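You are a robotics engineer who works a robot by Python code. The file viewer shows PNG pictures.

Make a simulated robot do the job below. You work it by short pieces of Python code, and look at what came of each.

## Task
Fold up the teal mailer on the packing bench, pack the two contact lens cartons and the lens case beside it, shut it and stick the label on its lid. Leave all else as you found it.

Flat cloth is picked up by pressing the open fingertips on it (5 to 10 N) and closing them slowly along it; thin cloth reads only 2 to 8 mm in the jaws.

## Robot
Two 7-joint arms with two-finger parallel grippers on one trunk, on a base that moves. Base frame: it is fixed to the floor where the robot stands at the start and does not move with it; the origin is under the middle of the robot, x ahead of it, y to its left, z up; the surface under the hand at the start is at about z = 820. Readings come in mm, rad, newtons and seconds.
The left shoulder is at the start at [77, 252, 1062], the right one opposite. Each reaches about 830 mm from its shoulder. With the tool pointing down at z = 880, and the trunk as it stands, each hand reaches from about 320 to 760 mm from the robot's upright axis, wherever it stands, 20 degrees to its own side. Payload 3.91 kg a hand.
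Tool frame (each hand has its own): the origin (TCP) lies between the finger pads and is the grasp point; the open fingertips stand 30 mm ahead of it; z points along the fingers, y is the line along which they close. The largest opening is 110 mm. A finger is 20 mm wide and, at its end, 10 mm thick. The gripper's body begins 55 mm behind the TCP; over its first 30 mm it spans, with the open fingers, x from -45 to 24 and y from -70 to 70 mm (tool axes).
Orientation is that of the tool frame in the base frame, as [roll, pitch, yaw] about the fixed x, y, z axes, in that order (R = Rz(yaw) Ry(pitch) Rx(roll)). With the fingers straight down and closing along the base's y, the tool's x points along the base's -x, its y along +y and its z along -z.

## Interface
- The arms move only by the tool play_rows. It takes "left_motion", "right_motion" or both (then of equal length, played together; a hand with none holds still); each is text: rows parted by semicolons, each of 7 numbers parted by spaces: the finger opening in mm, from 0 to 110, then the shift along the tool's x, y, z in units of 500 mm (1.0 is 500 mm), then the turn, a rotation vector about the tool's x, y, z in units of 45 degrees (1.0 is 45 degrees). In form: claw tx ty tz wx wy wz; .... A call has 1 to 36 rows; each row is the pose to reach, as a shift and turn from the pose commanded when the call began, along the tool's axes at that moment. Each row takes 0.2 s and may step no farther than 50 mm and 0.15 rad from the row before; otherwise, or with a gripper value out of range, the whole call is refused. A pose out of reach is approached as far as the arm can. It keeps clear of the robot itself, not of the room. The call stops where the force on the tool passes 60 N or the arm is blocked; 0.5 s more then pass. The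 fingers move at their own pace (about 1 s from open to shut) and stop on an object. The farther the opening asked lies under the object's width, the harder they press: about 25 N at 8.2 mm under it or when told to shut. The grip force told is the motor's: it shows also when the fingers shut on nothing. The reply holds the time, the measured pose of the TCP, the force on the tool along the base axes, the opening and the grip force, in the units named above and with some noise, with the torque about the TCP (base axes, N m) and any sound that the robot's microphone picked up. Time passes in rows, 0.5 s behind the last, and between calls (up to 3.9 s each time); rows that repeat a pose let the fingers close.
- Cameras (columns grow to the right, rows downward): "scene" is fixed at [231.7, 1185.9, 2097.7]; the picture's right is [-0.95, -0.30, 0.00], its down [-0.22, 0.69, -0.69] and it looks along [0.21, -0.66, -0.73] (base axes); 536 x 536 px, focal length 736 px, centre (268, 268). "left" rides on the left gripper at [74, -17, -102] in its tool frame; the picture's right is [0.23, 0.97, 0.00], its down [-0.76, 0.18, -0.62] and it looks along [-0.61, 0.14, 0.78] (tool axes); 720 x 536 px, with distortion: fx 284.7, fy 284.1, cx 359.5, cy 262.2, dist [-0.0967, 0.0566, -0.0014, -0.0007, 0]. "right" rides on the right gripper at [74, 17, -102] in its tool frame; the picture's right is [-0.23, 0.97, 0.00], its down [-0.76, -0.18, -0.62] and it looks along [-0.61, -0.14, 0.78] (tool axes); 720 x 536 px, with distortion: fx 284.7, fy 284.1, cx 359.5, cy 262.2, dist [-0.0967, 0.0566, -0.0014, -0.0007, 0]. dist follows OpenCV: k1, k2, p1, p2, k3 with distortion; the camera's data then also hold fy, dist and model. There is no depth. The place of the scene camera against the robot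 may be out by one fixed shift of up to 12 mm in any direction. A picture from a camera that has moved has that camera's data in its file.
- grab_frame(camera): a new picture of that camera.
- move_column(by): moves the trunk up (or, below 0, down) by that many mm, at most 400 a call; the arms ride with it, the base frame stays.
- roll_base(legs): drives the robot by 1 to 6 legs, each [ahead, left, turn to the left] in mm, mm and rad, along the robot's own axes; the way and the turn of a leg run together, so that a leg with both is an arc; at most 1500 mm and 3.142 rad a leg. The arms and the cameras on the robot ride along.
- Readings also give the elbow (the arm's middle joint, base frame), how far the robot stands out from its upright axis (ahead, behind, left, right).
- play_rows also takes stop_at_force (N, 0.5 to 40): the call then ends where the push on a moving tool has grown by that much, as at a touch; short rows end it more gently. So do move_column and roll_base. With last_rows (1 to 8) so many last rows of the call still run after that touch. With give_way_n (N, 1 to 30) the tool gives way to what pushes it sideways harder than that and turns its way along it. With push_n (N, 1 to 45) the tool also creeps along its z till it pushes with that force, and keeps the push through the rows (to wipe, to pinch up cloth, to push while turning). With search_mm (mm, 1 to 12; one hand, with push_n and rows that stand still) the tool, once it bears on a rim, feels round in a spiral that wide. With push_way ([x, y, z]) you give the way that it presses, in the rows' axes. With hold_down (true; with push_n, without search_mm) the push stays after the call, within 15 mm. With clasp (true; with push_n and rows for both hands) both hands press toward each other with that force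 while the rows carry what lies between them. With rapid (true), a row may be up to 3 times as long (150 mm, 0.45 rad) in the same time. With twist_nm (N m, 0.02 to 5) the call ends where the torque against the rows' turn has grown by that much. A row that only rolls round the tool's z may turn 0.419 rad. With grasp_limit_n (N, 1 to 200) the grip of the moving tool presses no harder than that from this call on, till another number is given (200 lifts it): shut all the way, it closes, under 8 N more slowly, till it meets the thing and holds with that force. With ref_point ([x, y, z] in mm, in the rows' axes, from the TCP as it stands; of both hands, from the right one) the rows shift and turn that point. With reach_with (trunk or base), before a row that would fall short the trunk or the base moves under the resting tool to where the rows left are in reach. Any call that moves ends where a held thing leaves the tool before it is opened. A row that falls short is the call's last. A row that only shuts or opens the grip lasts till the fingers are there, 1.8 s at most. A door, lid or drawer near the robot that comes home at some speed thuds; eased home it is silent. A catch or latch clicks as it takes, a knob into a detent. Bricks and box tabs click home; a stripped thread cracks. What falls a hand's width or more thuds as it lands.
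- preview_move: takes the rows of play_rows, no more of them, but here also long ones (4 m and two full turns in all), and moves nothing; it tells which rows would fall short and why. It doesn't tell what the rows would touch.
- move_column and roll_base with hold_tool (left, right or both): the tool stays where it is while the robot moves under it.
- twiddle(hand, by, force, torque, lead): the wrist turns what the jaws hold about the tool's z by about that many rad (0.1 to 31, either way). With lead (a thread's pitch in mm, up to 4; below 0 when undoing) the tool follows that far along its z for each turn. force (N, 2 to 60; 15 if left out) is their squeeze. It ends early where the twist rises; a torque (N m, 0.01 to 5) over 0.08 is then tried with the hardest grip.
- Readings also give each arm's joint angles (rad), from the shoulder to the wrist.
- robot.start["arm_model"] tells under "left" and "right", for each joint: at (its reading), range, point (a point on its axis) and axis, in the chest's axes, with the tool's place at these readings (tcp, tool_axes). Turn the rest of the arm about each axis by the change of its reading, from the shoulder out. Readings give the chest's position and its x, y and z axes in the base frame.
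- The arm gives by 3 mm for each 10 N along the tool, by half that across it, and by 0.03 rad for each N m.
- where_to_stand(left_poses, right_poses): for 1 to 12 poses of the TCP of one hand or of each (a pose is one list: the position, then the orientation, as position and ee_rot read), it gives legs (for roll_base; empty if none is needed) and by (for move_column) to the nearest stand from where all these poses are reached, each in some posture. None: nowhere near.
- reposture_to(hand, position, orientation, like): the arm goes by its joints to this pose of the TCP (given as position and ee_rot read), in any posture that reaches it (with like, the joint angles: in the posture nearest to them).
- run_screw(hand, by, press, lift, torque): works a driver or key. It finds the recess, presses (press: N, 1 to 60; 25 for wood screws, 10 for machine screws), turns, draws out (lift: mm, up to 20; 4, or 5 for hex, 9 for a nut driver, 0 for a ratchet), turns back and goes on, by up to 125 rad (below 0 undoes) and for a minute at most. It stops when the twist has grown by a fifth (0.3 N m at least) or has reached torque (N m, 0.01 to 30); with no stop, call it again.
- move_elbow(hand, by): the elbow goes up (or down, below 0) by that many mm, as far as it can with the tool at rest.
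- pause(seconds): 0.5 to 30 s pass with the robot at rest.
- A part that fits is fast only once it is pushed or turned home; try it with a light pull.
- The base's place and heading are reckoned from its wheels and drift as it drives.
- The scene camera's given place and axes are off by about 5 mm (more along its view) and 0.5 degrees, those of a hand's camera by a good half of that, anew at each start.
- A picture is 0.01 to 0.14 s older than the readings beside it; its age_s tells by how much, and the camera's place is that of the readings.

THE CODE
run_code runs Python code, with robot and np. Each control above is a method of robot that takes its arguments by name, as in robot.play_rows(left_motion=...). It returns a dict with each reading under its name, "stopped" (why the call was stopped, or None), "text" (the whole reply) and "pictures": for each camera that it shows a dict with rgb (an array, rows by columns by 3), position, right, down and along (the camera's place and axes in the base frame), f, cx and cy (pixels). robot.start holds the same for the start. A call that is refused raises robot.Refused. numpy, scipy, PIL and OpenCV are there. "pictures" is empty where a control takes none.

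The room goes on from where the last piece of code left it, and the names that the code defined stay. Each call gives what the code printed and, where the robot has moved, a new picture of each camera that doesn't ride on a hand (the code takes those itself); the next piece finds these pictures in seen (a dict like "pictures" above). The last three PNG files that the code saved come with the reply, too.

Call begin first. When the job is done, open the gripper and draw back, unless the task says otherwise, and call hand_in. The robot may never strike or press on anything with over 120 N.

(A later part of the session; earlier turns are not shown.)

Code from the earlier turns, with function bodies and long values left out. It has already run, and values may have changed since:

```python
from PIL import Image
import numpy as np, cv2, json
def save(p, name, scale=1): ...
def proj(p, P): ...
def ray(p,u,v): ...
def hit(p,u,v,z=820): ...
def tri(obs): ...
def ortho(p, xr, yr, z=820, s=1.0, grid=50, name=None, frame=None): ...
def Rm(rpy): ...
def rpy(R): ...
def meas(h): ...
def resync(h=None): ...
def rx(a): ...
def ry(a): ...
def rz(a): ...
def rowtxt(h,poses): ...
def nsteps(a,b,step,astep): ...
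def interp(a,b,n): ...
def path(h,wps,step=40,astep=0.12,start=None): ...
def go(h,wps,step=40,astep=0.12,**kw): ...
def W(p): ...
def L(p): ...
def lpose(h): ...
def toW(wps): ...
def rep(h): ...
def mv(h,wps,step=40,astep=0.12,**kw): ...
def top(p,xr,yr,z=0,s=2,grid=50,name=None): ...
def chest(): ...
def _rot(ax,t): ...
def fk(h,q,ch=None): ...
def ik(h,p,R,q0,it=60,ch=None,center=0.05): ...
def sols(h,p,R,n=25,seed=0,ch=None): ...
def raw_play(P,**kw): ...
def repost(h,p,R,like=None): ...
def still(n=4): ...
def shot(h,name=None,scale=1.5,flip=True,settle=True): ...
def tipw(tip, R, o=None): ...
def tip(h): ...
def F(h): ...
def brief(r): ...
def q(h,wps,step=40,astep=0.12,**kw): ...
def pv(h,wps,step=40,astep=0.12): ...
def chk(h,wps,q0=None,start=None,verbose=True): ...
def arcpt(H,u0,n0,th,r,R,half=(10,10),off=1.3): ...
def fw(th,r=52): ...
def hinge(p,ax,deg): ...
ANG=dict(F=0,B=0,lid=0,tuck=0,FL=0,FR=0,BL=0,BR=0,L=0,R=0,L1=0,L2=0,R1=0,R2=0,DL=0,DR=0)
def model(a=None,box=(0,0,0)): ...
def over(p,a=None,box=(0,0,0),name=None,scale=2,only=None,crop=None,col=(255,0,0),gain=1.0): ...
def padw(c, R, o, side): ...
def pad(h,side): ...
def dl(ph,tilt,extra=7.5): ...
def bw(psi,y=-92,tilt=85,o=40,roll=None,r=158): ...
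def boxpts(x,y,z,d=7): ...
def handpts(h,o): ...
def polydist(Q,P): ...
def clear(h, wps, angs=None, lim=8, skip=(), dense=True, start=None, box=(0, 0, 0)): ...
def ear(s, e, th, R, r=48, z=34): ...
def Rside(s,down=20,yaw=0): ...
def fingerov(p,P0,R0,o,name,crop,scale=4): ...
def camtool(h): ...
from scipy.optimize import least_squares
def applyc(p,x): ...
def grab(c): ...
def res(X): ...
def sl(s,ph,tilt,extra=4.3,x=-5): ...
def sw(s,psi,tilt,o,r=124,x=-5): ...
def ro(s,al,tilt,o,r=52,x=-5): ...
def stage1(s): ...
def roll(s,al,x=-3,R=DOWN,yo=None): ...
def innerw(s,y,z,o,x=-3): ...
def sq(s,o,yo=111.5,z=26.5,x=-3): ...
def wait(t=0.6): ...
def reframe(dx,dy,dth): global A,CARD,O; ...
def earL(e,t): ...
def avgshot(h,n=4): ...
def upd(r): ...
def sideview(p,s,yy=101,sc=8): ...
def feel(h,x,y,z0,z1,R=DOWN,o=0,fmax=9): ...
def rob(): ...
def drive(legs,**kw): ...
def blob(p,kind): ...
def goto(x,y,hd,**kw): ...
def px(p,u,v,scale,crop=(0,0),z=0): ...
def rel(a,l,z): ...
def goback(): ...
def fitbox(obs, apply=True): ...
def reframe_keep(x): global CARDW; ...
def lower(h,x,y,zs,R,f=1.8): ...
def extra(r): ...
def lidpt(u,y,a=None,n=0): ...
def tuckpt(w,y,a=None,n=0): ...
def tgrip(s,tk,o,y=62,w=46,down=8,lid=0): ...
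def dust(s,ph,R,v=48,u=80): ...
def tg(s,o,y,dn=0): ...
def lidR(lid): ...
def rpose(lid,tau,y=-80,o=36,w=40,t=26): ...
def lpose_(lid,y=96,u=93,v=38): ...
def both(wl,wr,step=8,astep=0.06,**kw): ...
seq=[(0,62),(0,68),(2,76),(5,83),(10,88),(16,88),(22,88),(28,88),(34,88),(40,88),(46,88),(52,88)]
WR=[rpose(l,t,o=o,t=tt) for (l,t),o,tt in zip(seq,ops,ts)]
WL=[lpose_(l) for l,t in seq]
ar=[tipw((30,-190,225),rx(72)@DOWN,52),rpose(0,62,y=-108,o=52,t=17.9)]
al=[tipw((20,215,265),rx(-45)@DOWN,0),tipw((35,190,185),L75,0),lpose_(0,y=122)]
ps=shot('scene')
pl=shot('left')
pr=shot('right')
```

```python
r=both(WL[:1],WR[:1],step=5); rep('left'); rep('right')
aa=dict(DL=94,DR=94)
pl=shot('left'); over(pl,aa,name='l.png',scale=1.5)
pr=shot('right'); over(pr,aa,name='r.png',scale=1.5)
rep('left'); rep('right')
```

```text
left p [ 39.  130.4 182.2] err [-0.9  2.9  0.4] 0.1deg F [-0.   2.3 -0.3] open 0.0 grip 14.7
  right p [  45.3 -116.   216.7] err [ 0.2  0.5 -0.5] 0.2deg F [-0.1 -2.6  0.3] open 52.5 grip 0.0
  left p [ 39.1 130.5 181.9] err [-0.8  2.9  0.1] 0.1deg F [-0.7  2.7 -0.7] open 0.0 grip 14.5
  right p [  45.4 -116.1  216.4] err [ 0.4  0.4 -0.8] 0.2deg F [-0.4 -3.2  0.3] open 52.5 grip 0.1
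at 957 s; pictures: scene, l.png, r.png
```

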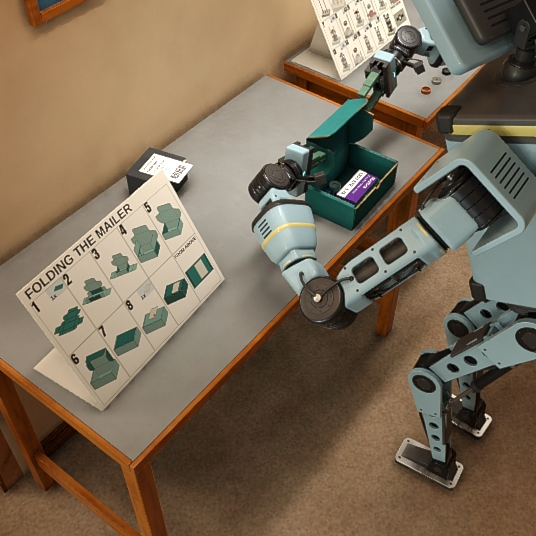

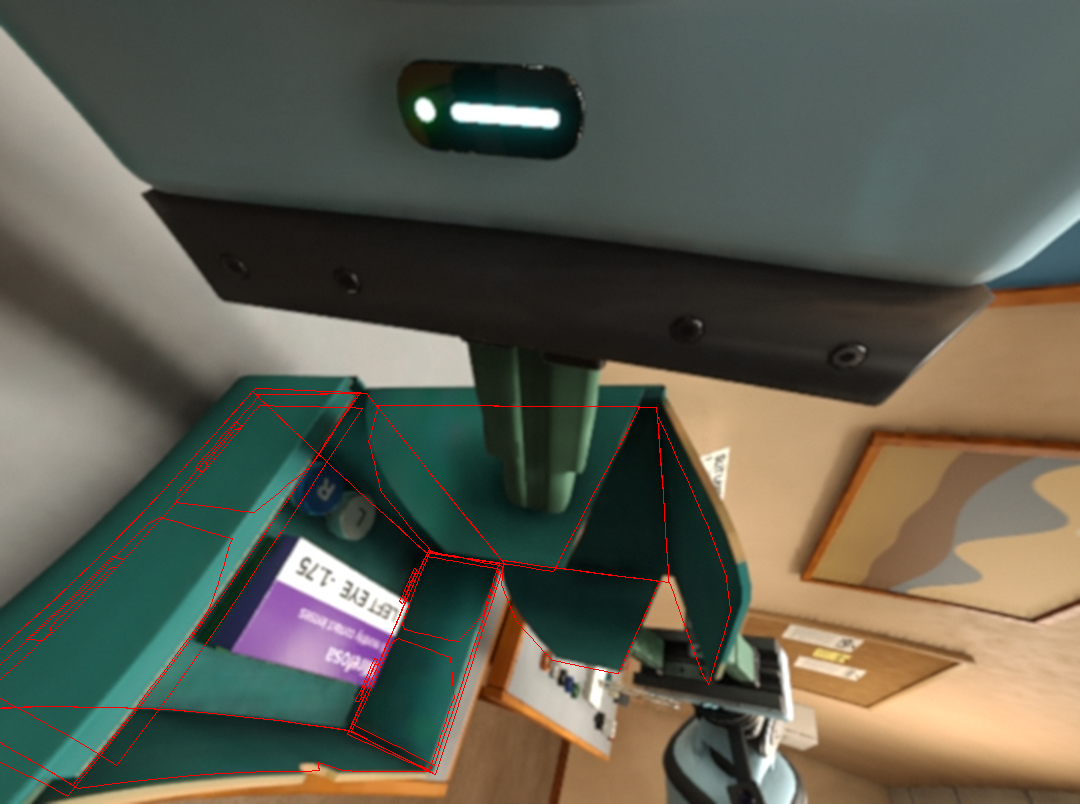

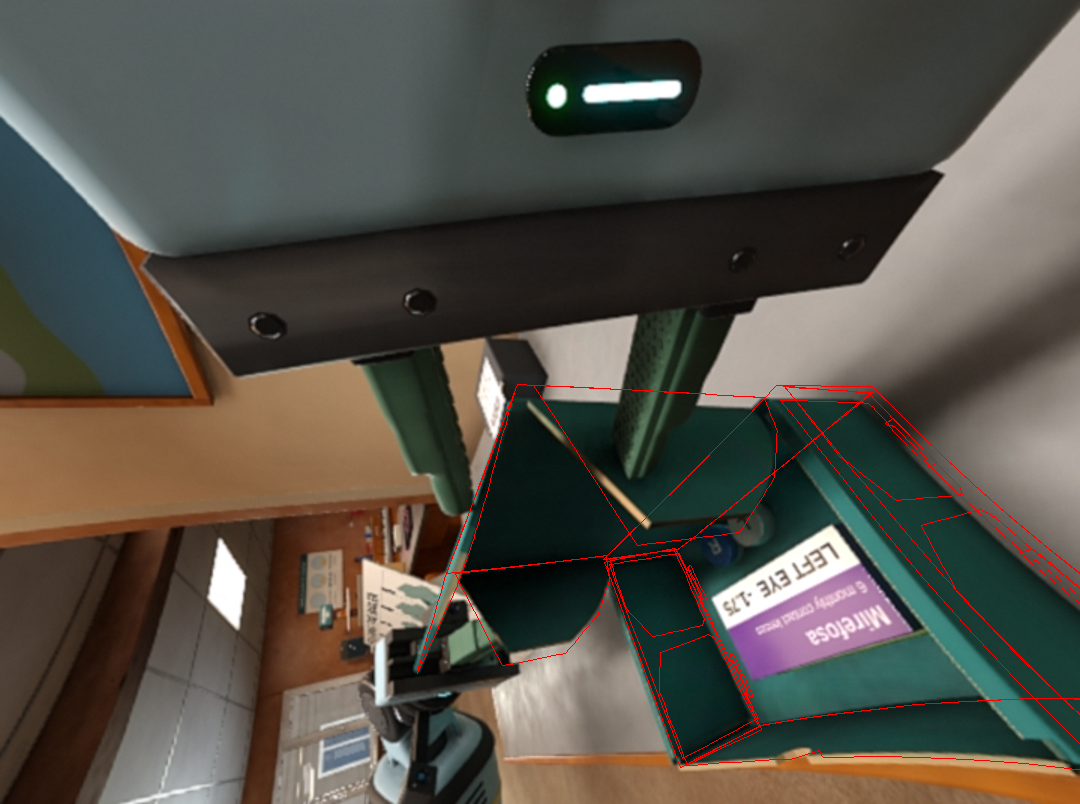

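```python
over(pl,aa,name='l.png',scale=2.5,crop=(0,220,540,536),only=['none'],gain=1.6)
over(pr,aa,name='r.png',scale=2.5,crop=(220,220,720,536),only=['none'],gain=1.6)
```

```text
at 957 s; pictures: l.png, r.png
```

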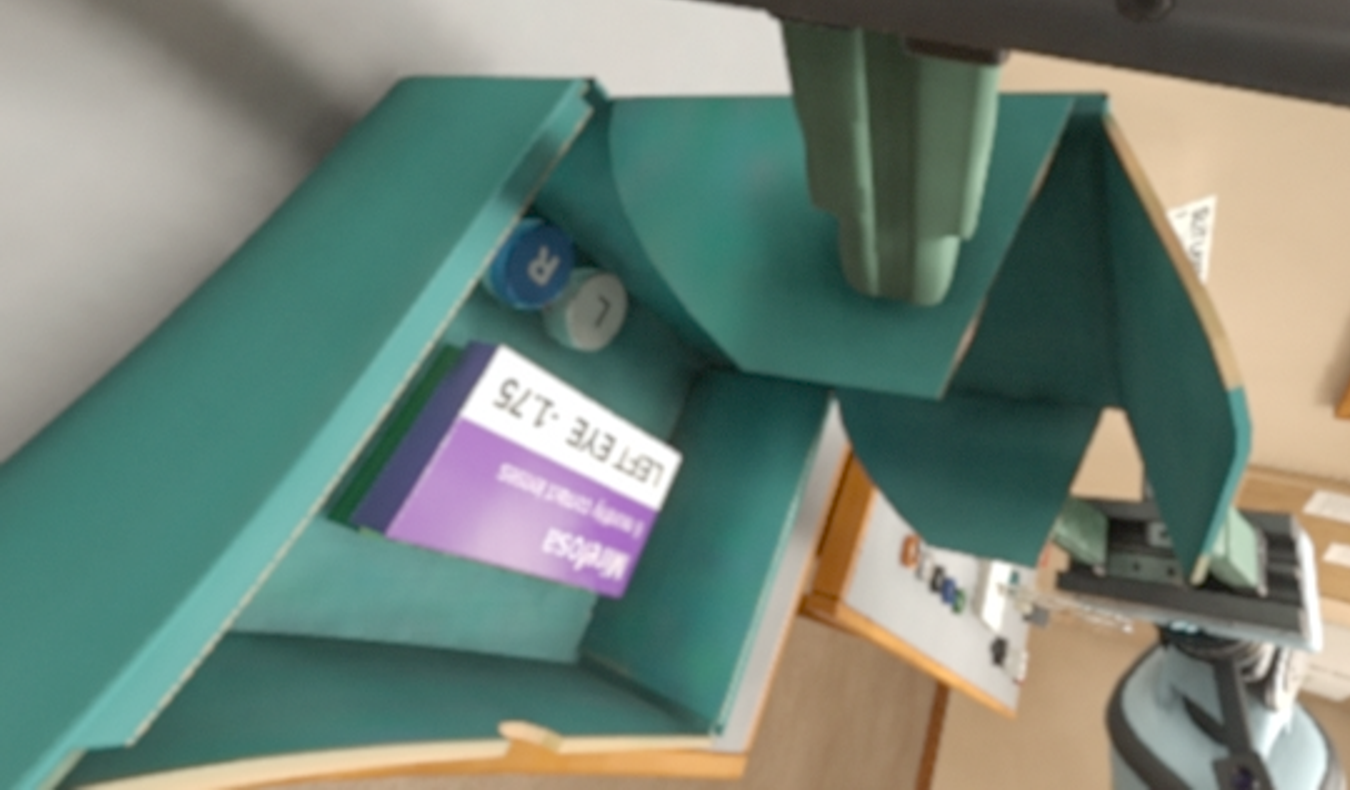

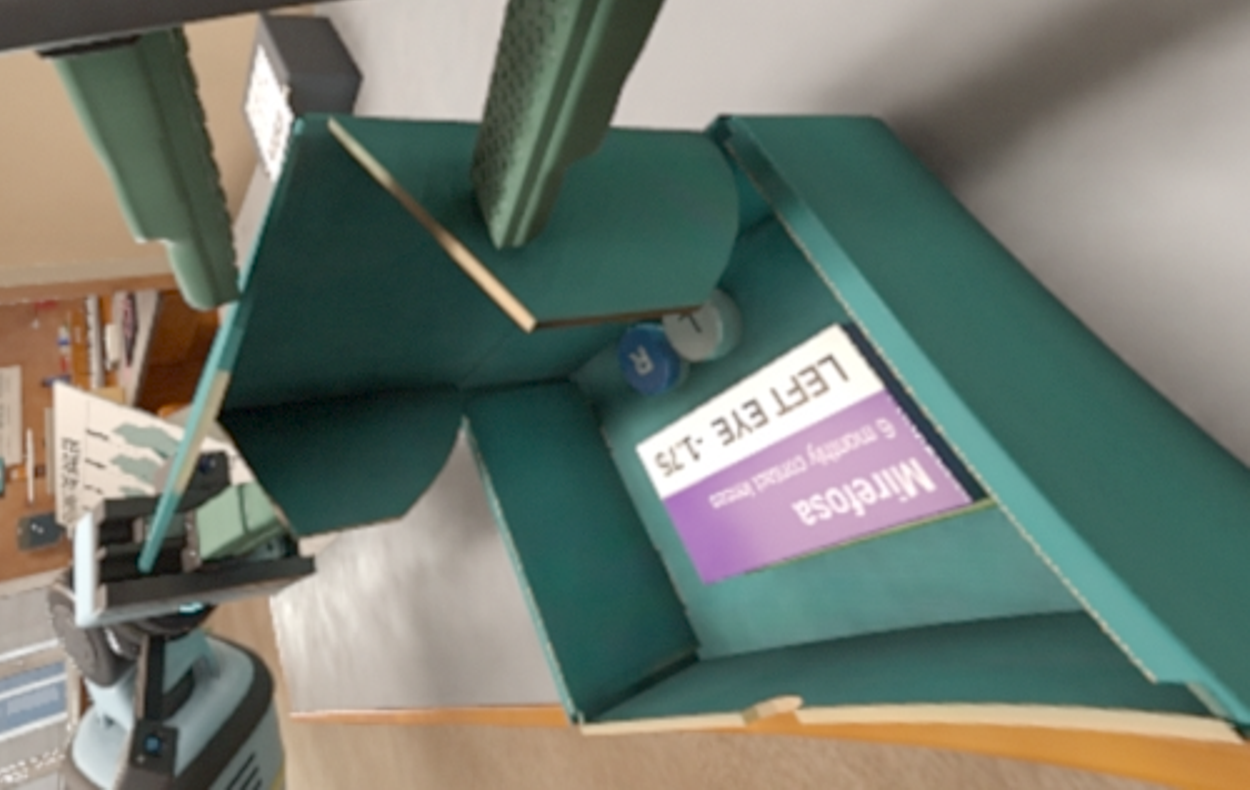

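```python
def uvraw(u,v,sc,cr): return np.array([719,535])-(np.array([u,v])/sc+np.array(cr[:2])-0.5)
def fitall(obs,keys,base=None):
    # obs: (pic,u,v,scale,crop,spec) spec: 3D point or (panel,index)
    def res(x):
        a={**(base or {}),**{k:v for k,v in zip(keys,x[3:])}}; M=model(a,tuple(x[:3])); r=[]
        for p,u,v,sc,cr,S in obs:
            P=M[S[0]][S[1]] if isinstance(S[0],str) else rz(x[2])@np.array(S,float)+[x[0],x[1],0]
            r+=list(proj(p,W(P))-uvraw(u,v,sc,cr))
        return np.array(r)
    x0=np.array([0,0,0]+[{**ANG,**(base or {})}[k] for k in keys],float)
    s=least_squares(res,x0); print('box',s.x[:3].round(1),dict(zip(keys,s.x[3:].round(1))),'\nres',res(s.x).round(1).reshape(-1,2).tolist()); return s.x
cl=(0,220);cr_=(220,220)
obs=[(pl,402,78,2.5,cl,(71,109,1)),(pl,590,80,2.5,cl,(71,108,77)),(pl,1106,95,2.5,cl,('lid',2)),(pl,579,660,2.5,cl,(-67,-101,2.5)),
(pl,941,398,2.5,cl,('DL',4)),(pl,745,370,2.5,cl,('DL',3)),(pl,1035,565,2.5,cl,('DR',4)),(pl,925,548,2.5,cl,('DR',3)),
(pr,878,117,2.5,cr_,(71,-109,1)),(pr,722,117,2.5,cr_,(71,-108,77)),(pr,300,118,2.5,cr_,('lid',1)),(pr,698,657,2.5,cr_,(-67,101,2.5)),
(pr,533,328,2.5,cr_,('DR',4)),(pr,700,312,2.5,cr_,('DR',3)),(pr,298,538,2.5,cr_,('DL',4)),(pr,410,515,2.5,cr_,('DL',3))]
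x=fitall(obs,['lid','DL','DR'],aa)
print(tip('left'),pad('right',-1),pad('right',1))
```

```text
box [1.4 9.9 0.3] {'lid': np.float64(0.6), 'DL': np.float64(113.8), 'DR': np.float64(78.1)} 
res [[0.1, 2.3], [4.0, 0.9], [5.6, -1.7], [5.3, 1.9], [1.4, 0.5], [-2.1, 0.7], [1.3, -2.2], [0.2, 0.3], [0.3, 3.0], [-3.5, 2.4], [-0.2, -0.2], [-4.0, 1.0], [1.3, -0.6], [-0.8, 1.3], [1.9, 0.1], [3.7, -0.4]]
[ 38.68 101.49 174.19] [ 43.74 -95.66 182.22] [ 46.18 -79.48 232.11]
at 957 s; pictures: none, as the robot has not moved
```

```python
r=both([al[-1]],[ar[-1]],step=5); rep('left'); rep('right')
pl=shot('left'); pr=shot('right')
over(pl,aa,name='l.png',scale=2.5,crop=(0,220,540,536),only=['none'],gain=1.6)
over(pr,aa,name='r.png',scale=2.5,crop=(220,220,720,536),only=['none'],gain=1.6)
```

```text
left p [ 39.5 154.6 181.7] err [-0.4  1.1 -0.1] 0.3deg F [ 0.5 -0.2 -0.5] open 0.0 grip 13.8
  right p [  45.9 -144.4  215.1] err [ 0.9  0.1 -2.1] 0.2deg F [-0.3 -0.3  0. ] open 52.6 grip 0.0
at 960 s; pictures: scene, l.png, r.png
```

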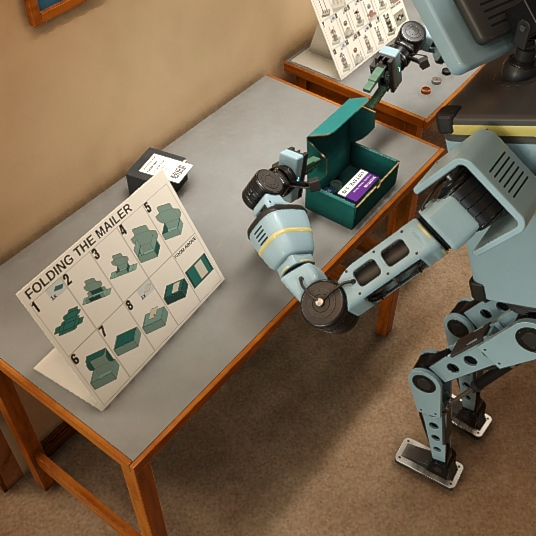

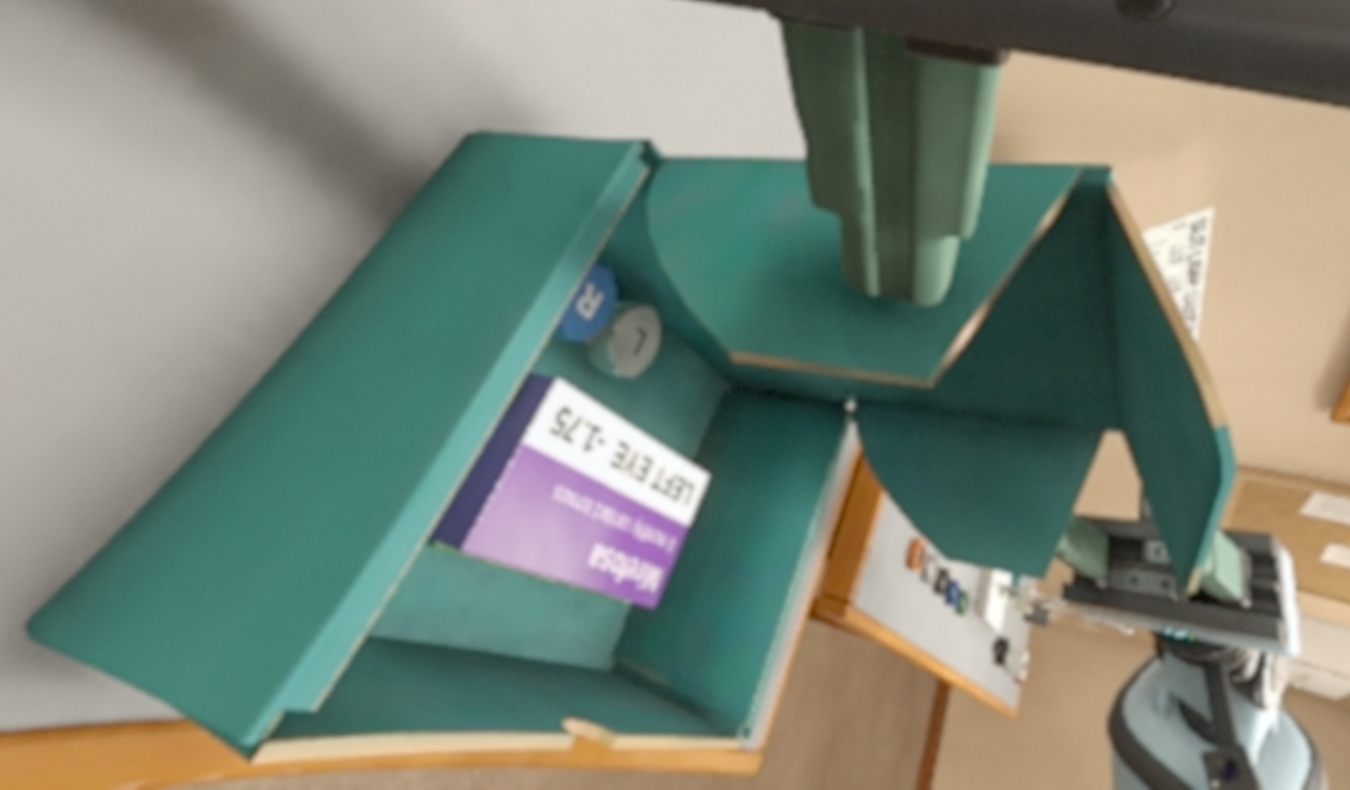

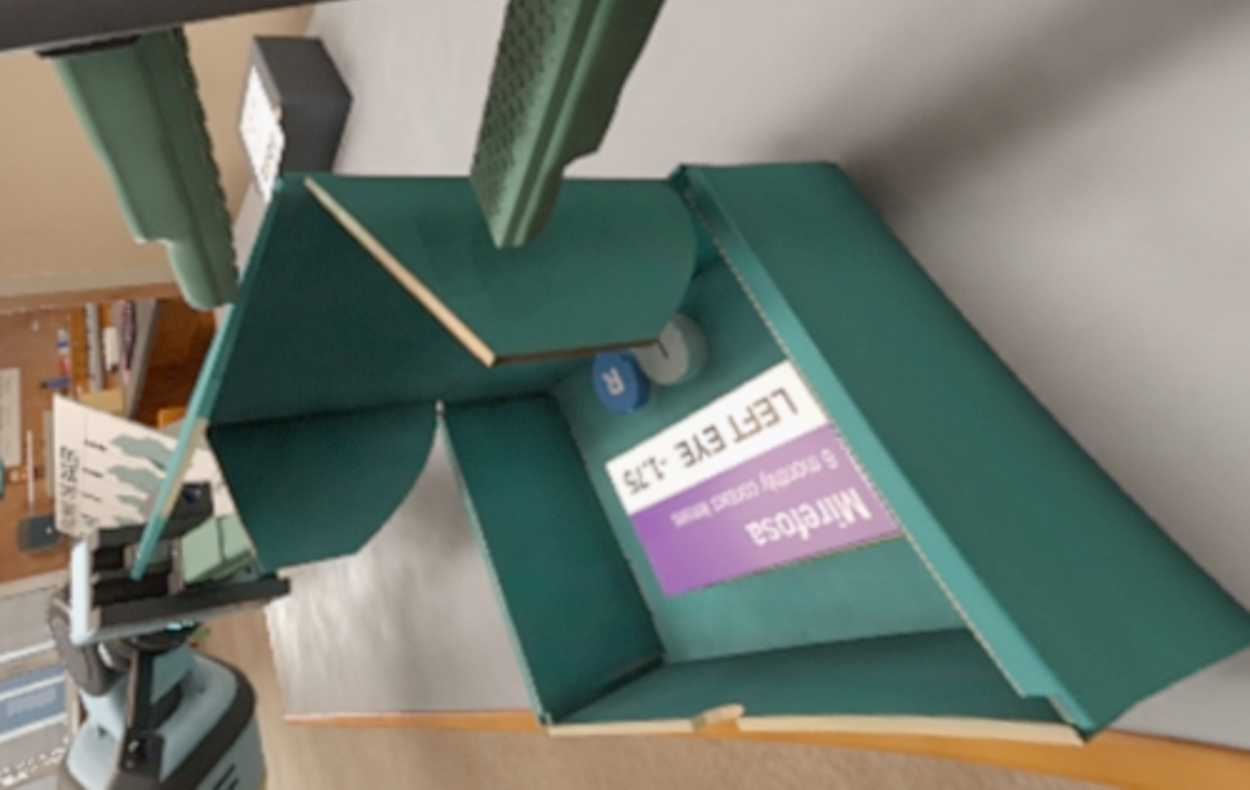

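```python
obs=[(pl,471,133,2.5,cl,(71,109,1)),(pl,648,142,2.5,cl,(71,108,77)),(pl,1110,168,2.5,cl,('lid',2)),(pl,613,667,2.5,cl,(-67,-101,2.5)),(pl,28,630,2.5,cl,(-71,109,1)),(pl,250,757,2.5,cl,(-71,108,77)),
(pl,931,382,2.5,cl,('DL',4)),(pl,730,356,2.5,cl,('DL',3)),(pl,1040,576,2.5,cl,('DR',4)),(pl,946,558,2.5,cl,('DR',3)),(pl,1225,430,2.5,cl,('tuck',6)),
(pr,835,163,2.5,cr_,(71,-109,1)),(pr,683,165,2.5,cr_,(71,-108,77)),(pr,281,174,2.5,cr_,('lid',1)),(pr,662,662,2.5,cr_,(-67,101,2.5)),(pr,1088,740,2.5,cr_,(-71,-108,77)),
(pr,492,361,2.5,cr_,('DR',4)),(pr,655,344,2.5,cr_,('DR',3)),(pr,263,571,2.5,cr_,('DL',4)),(pr,358,552,2.5,cr_,('DL',3)),(pr,200,420,2.5,cr_,('tuck',1))]
x=fitall(obs,['lid','DL','DR','tuck'],aa)
a2=dict(zip(['lid','DL','DR','tuck'],x[3:]))
over(pl,a2,box=tuple(x[:3]),name='l.png',scale=2.5,crop=(0,220,540,536),gain=1.6)
over(pr,a2,box=tuple(x[:3]),name='r.png',scale=2.5,crop=(220,220,720,536),gain=1.6)
```

```text
box [-0.8  3.8 -0.7] {'lid': np.float64(1.5), 'DL': np.float64(75.6), 'DR': np.float64(70.0), 'tuck': np.float64(60.6)} 
res [[1.8, -0.2], [5.2, -2.3], [7.4, -8.8], [6.2, -0.1], [6.2, -0.8], [0.3, 7.4], [10.0, -4.9], [7.8, -1.7], [2.4, -5.9], [3.8, -3.6], [13.7, 22.3], [-0.5, 3.9], [-3.6, 1.3], [-0.7, -5.6], [-4.3, 2.3], [-3.3, 3.9], [-5.1, -3.6], [-5.8, 0.5], [0.5, -3.6], [1.1, -2.3], [-3.2, 21.4]]
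at 960 s; pictures: l.png, r.png
```

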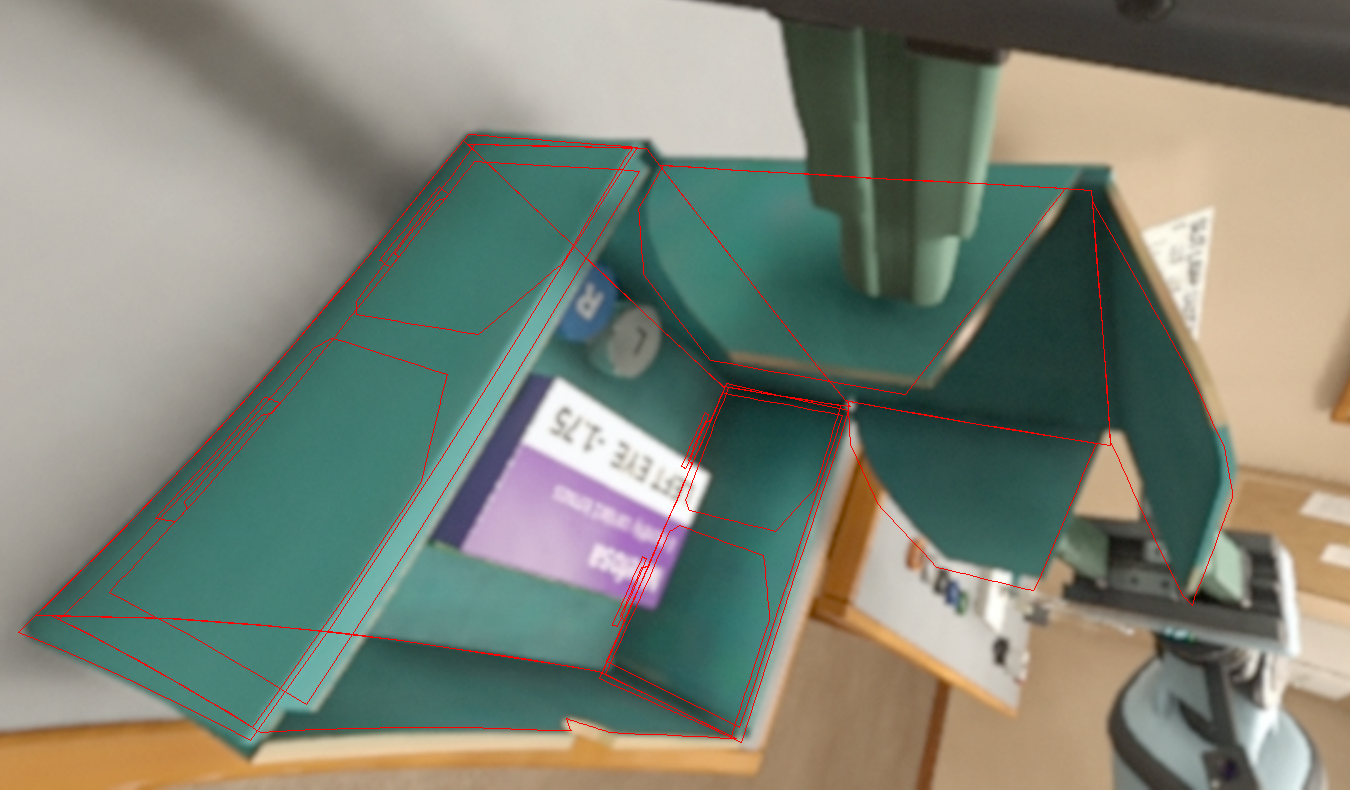

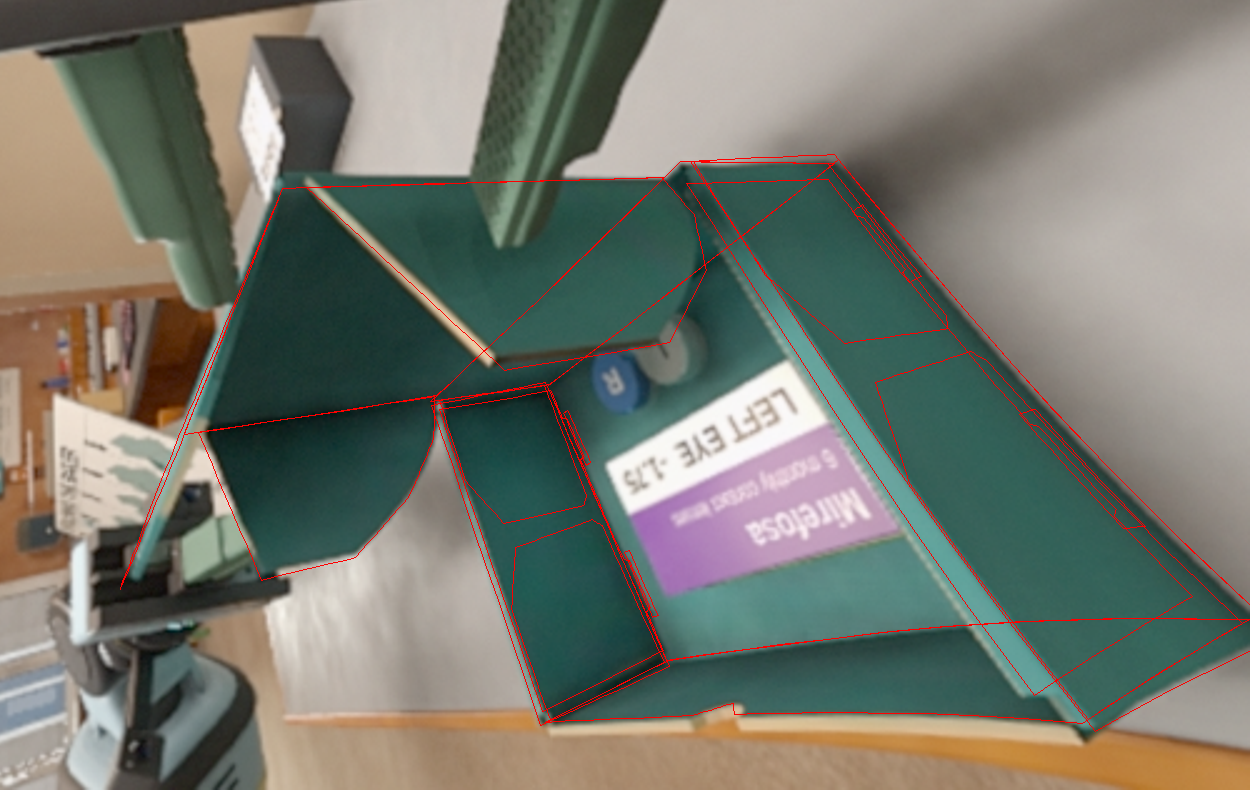

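```python
obs2=[o for o in obs if not(isinstance(o[5][0],str) and o[5][0]=='tuck')]
x=fitall(obs2,['lid','DL','DR'],aa)
a2=dict(zip(['lid','DL','DR'],x[3:]))
al_=[{**a2,'tuck':t} for t in (62,68)]
over(pl,al_,box=tuple(x[:3]),name='l.png',scale=4,crop=(360,260,540,480),gain=1.6,only=['tuck','lid'])
over(pr,al_,box=tuple(x[:3]),name='r.png',scale=4,crop=(230,260,440,480),gain=1.6,only=['tuck','lid'])
```

```text
box [-0.7  3.6 -0.8] {'lid': np.float64(-0.9), 'DL': np.float64(78.0), 'DR': np.float64(71.6)} 
res [[1.6, -0.2], [5.0, -2.3], [6.8, -2.1], [6.2, -0.2], [5.6, -0.3], [-0.2, 7.9], [2.0, -0.6], [0.2, -1.3], [-0.1, -2.7], [1.7, -2.2], [-0.8, 4.0], [-3.8, 1.4], [0.6, 1.2], [-4.2, 2.5], [-3.7, 3.7], [2.9, 1.1], [0.5, 1.5], [2.8, 0.1], [2.8, -0.5]]
at 960 s; pictures: l.png, r.png
```

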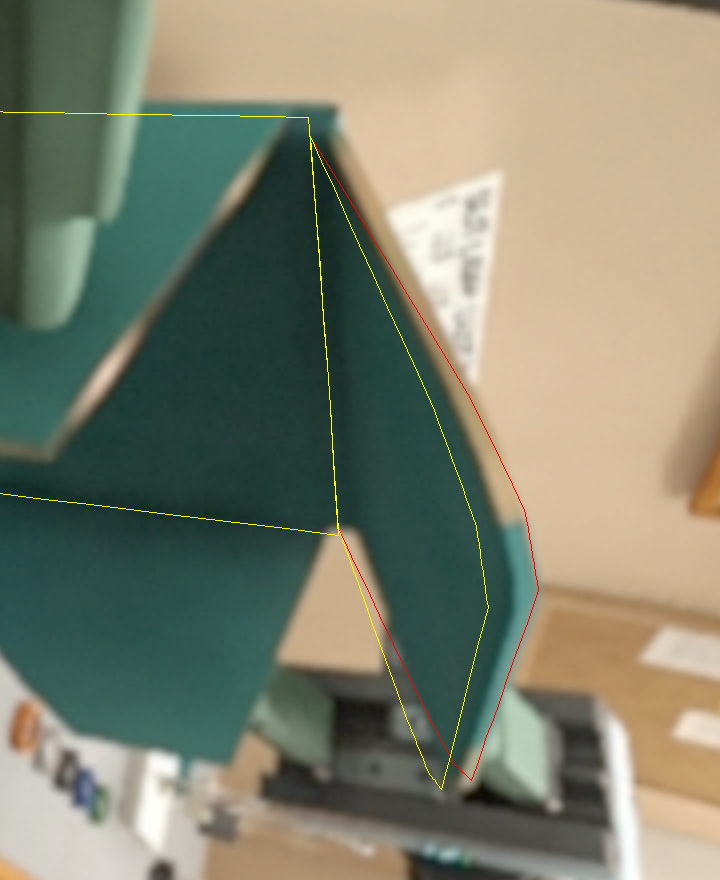

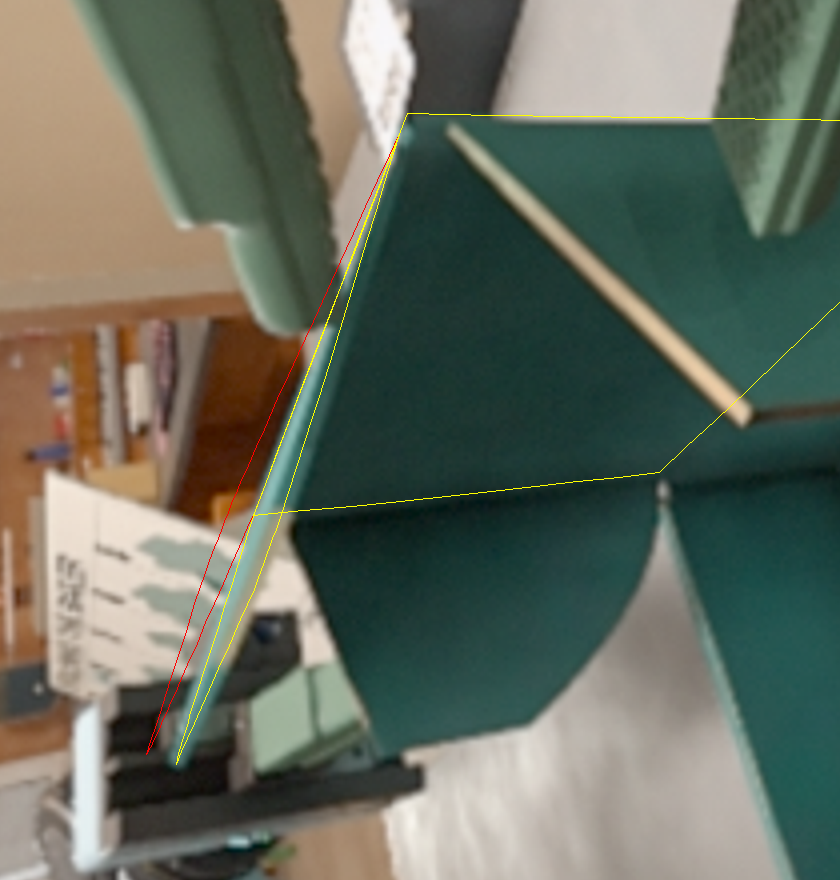

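```python
reframe(*x[:3]); ANG.update(DL=78,DR=71.6,tuck=66,lid=0)
def rp2(lid,tau,o,y=-80,yl=-95.8): return rpose(lid,tau,y=y,o=o,t=np.degrees(np.arcsin((y-yl)/o)))
seq=[(0,48,62),(0,56,56),(0,62,52),(0,68,48),(2,76,43),(5,83,39),(10,88,36),(16,88,36),(22,88,36),(28,88,36),(34,88,36),(40,88,36),(46,88,36),(52,88,36)]
WR=[rp2(*s) for s in seq]; WL=[lpose_(s[0]) for s in seq]
for w in WR[:5]:
    p,R,o=w; print(p.round(1),(p+30*R[:,2]+o/2*R[:,1]).round(1),(p+30*R[:,2]-o/2*R[:,1]).round(1))
a0=(WR[0][0]+[0,-26,0],WR[0][1],62); b0=(WL[0][0]+[0,24,0],WL[0][1],0)
clear('right',[a0,WR[0]],lim=12)
r=both([b0],[a0],step=5)
pr=shot('right'); over(pr,name='r.png',scale=2.5,crop=(220,220,720,536),gain=1.6)
rep('left'); rep('right')
```

```text
[  51.  -116.9  217.9] [ 52.1 -80.  240.2] [ 49.  -95.8 180.3]
[  47.4 -116.7  217.8] [ 48.3 -80.  236.1] [ 45.5 -95.8 182.5]
[  45.1 -116.5  217.1] [ 45.9 -80.  232.7] [ 43.3 -95.8 183.3]
[  43.1 -116.2  216.3] [ 43.8 -80.  229.1] [ 41.4 -95.8 183.8]
[  36.4 -115.8  213.8] [ 36.6 -80.  222.8] [ 35.9 -95.8 182.8]
clear: {'finger-DR': (0.0, 1), 'finger-tuck': (9.5, 1)}
  left p [ 38.8 153.3 181.8] err [-1.1  1.7 -0. ] 0.2deg F [-0.4 -0.5 -0.8] open 0.0 grip 13.7
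  right p [  50.8 -143.3  218.5] err [-0.2 -0.3  0.6] 0.3deg F [-0.1  0.6 -0.2] open 62.3 grip 0.0
at 961 s; pictures: scene, r.png
```

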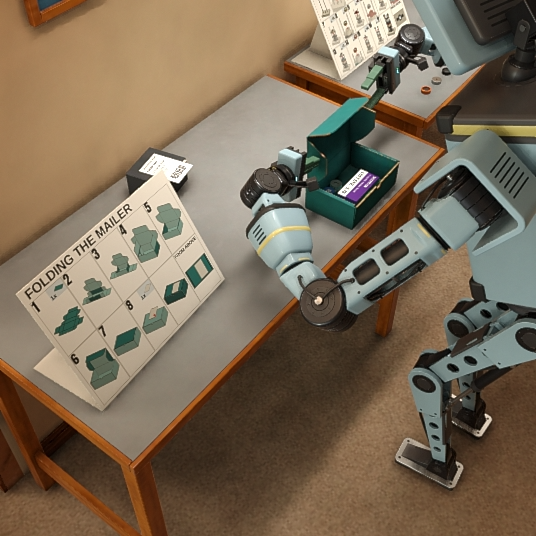

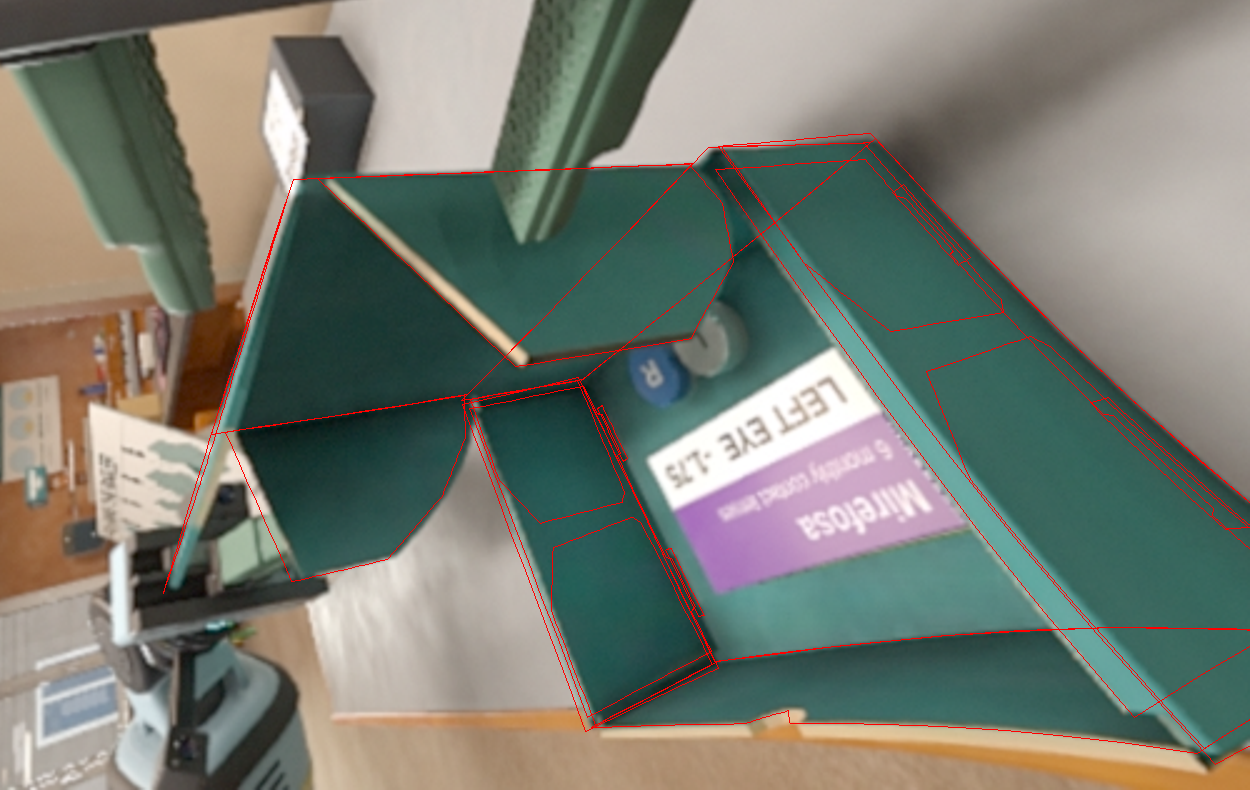

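```python
WR[0]=(WR[0][0]+[-6,0,0],WR[0][1],WR[0][2]); WR[1]=(WR[1][0]+[-3,0,0],WR[1][1],WR[1][2])
a1=(WR[0][0]+[0,-22,0],WR[0][1],62); b1=(WL[0][0]+[0,20,0],WL[0][1],0)
r=both([b1,WL[0]],[a1,WR[0]],step=4)
aa=dict(DL=94,DR=92)
pl=shot('left'); pr=shot('right')
over(pl,aa,name='l.png',scale=2.5,crop=(0,220,540,536),gain=1.6,only=['lid','DL','DR','tuck','L','R'])
over(pr,aa,name='r.png',scale=2.5,crop=(220,220,720,536),gain=1.6,only=['lid','DL','DR','tuck','L','R'])
rep('left'); rep('right')
```

```text
left p [ 38.8 129.2 182.5] err [-1.1  1.6  0.7] 0.1deg F [-0.1  0.7 -0.9] open 0.0 grip 14.5
  right p [  43.2 -117.7  216.8] err [-1.7 -0.8 -1.1] 0.4deg F [-1.1 -1.2 -0.7] open 62.3 grip 0.2
at 964 s; pictures: scene, l.png, r.png
```

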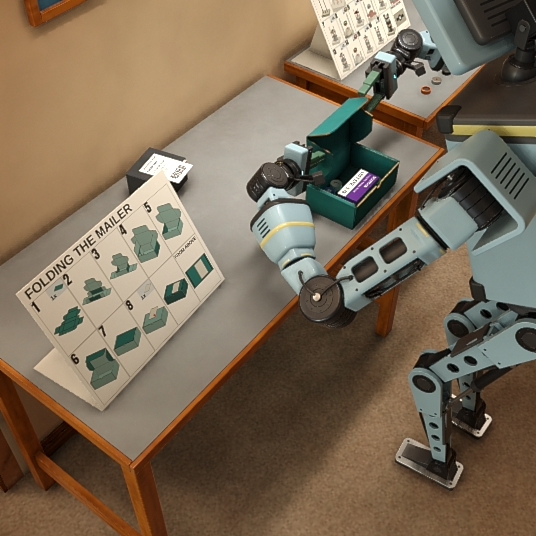

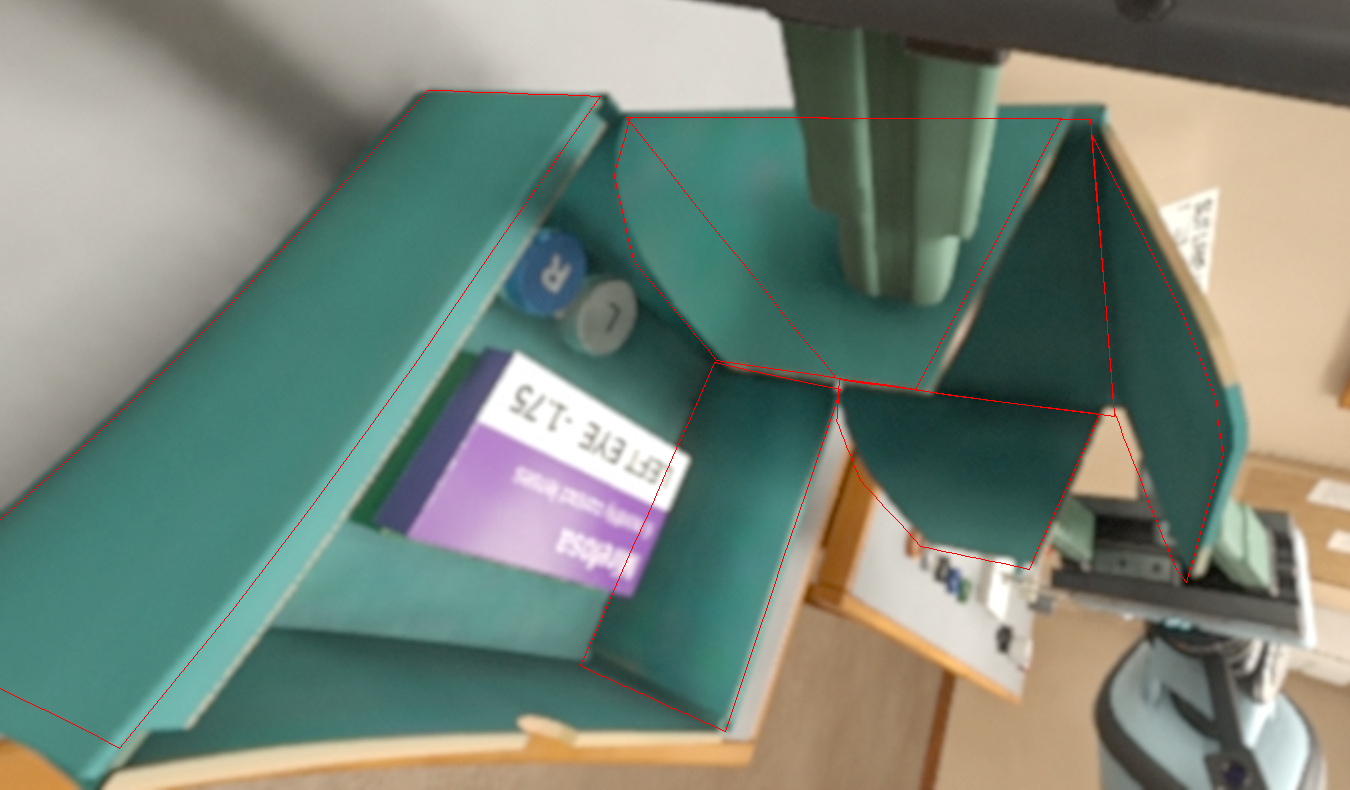

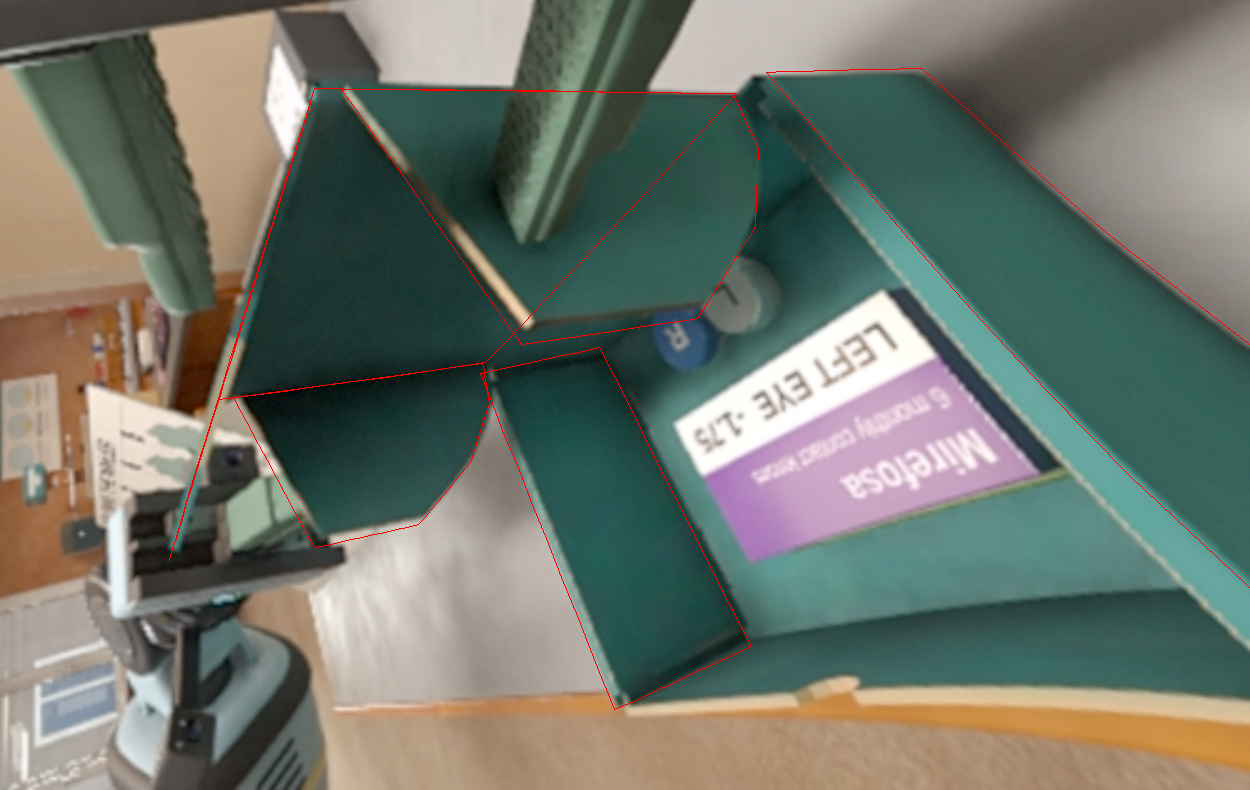

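```python
obs=[(pl,425,92,2.5,cl,(71,109,1)),(pl,607,95,2.5,cl,(71,108,77)),(pl,1106,104,2.5,cl,('lid',2)),(pl,590,660,2.5,cl,(-67,-101,2.5)),
(pl,935,393,2.5,cl,('DL',4)),(pl,732,368,2.5,cl,('DL',3)),(pl,1030,569,2.5,cl,('DR',4)),(pl,922,546,2.5,cl,('DR',3)),
(pr,922,70,2.5,cr_,(71,-109,1)),(pr,755,77,2.5,cr_,(71,-108,77)),(pr,312,82,2.5,cr_,('lid',1)),(pr,750,636,2.5,cr_,(-67,101,2.5)),
(pr,531,324,2.5,cr_,('DR',4)),(pr,697,308,2.5,cr_,('DR',3)),(pr,322,540,2.5,cr_,('DL',4)),(pr,420,522,2.5,cr_,('DL',3))]
x=fitall(obs,['lid','DL','DR'],aa)
print(tip('left'),pad('right',-1),pad('right',1))
```

```text
box [0.4 0.5 0.2] {'lid': np.float64(-0.7), 'DL': np.float64(100.3), 'DR': np.float64(88.1)} 
res [[0.3, 2.0], [3.9, -0.1], [6.3, -3.1], [4.9, 3.1], [2.4, 0.6], [-1.3, 1.0], [-1.2, 1.1], [-1.2, 0.4], [0.1, 1.2], [-3.9, 1.7], [-0.0, -1.0], [-1.8, 0.7], [3.0, -1.3], [-2.3, 1.3], [2.8, 0.6], [-0.5, 1.9]]
[ 38.44 100.24 174.68] [ 41.01 -96.73 179.02] [ 44.41 -80.63 239.11]
at 964 s; pictures: none, as the robot has not moved
```

```python
sh=lambda w,d:(w[0]+np.array(d,float),w[1],w[2])
WR2=[sh(w,[0,2.0,0]) for w in WR]; WL2=[sh(w,[0,-0.5,0]) for w in WL]
r=both(WL2[:8],WR2[:8],step=4)
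aa=dict(DL=94,DR=92,lid=16,tuck=88)
pl=shot('left'); pr=shot('right')
over(pl,aa,name='l.png',scale=2.5,crop=(0,200,540,536),gain=1.6,only=['lid','DL','DR','tuck','L','R'])
over(pr,aa,name='r.png',scale=2.5,crop=(220,200,720,536),gain=1.6,only=['lid','DL','DR','tuck','L','R'])
rep('left'); rep('right')
```

```text
left p [ 11.9 128.7 171. ] err [-1.   1.6  2.2] 0.2deg F [1.1 1.4 0.2] open 0.0 grip 14.5
  right p [   4.4 -113.8  198.6] err [ 0.3 -0.9  0.1] 0.4deg F [-0.2 -0.2  3.3] open 35.6 grip 0.9
at 969 s; pictures: scene, l.png, r.png
```

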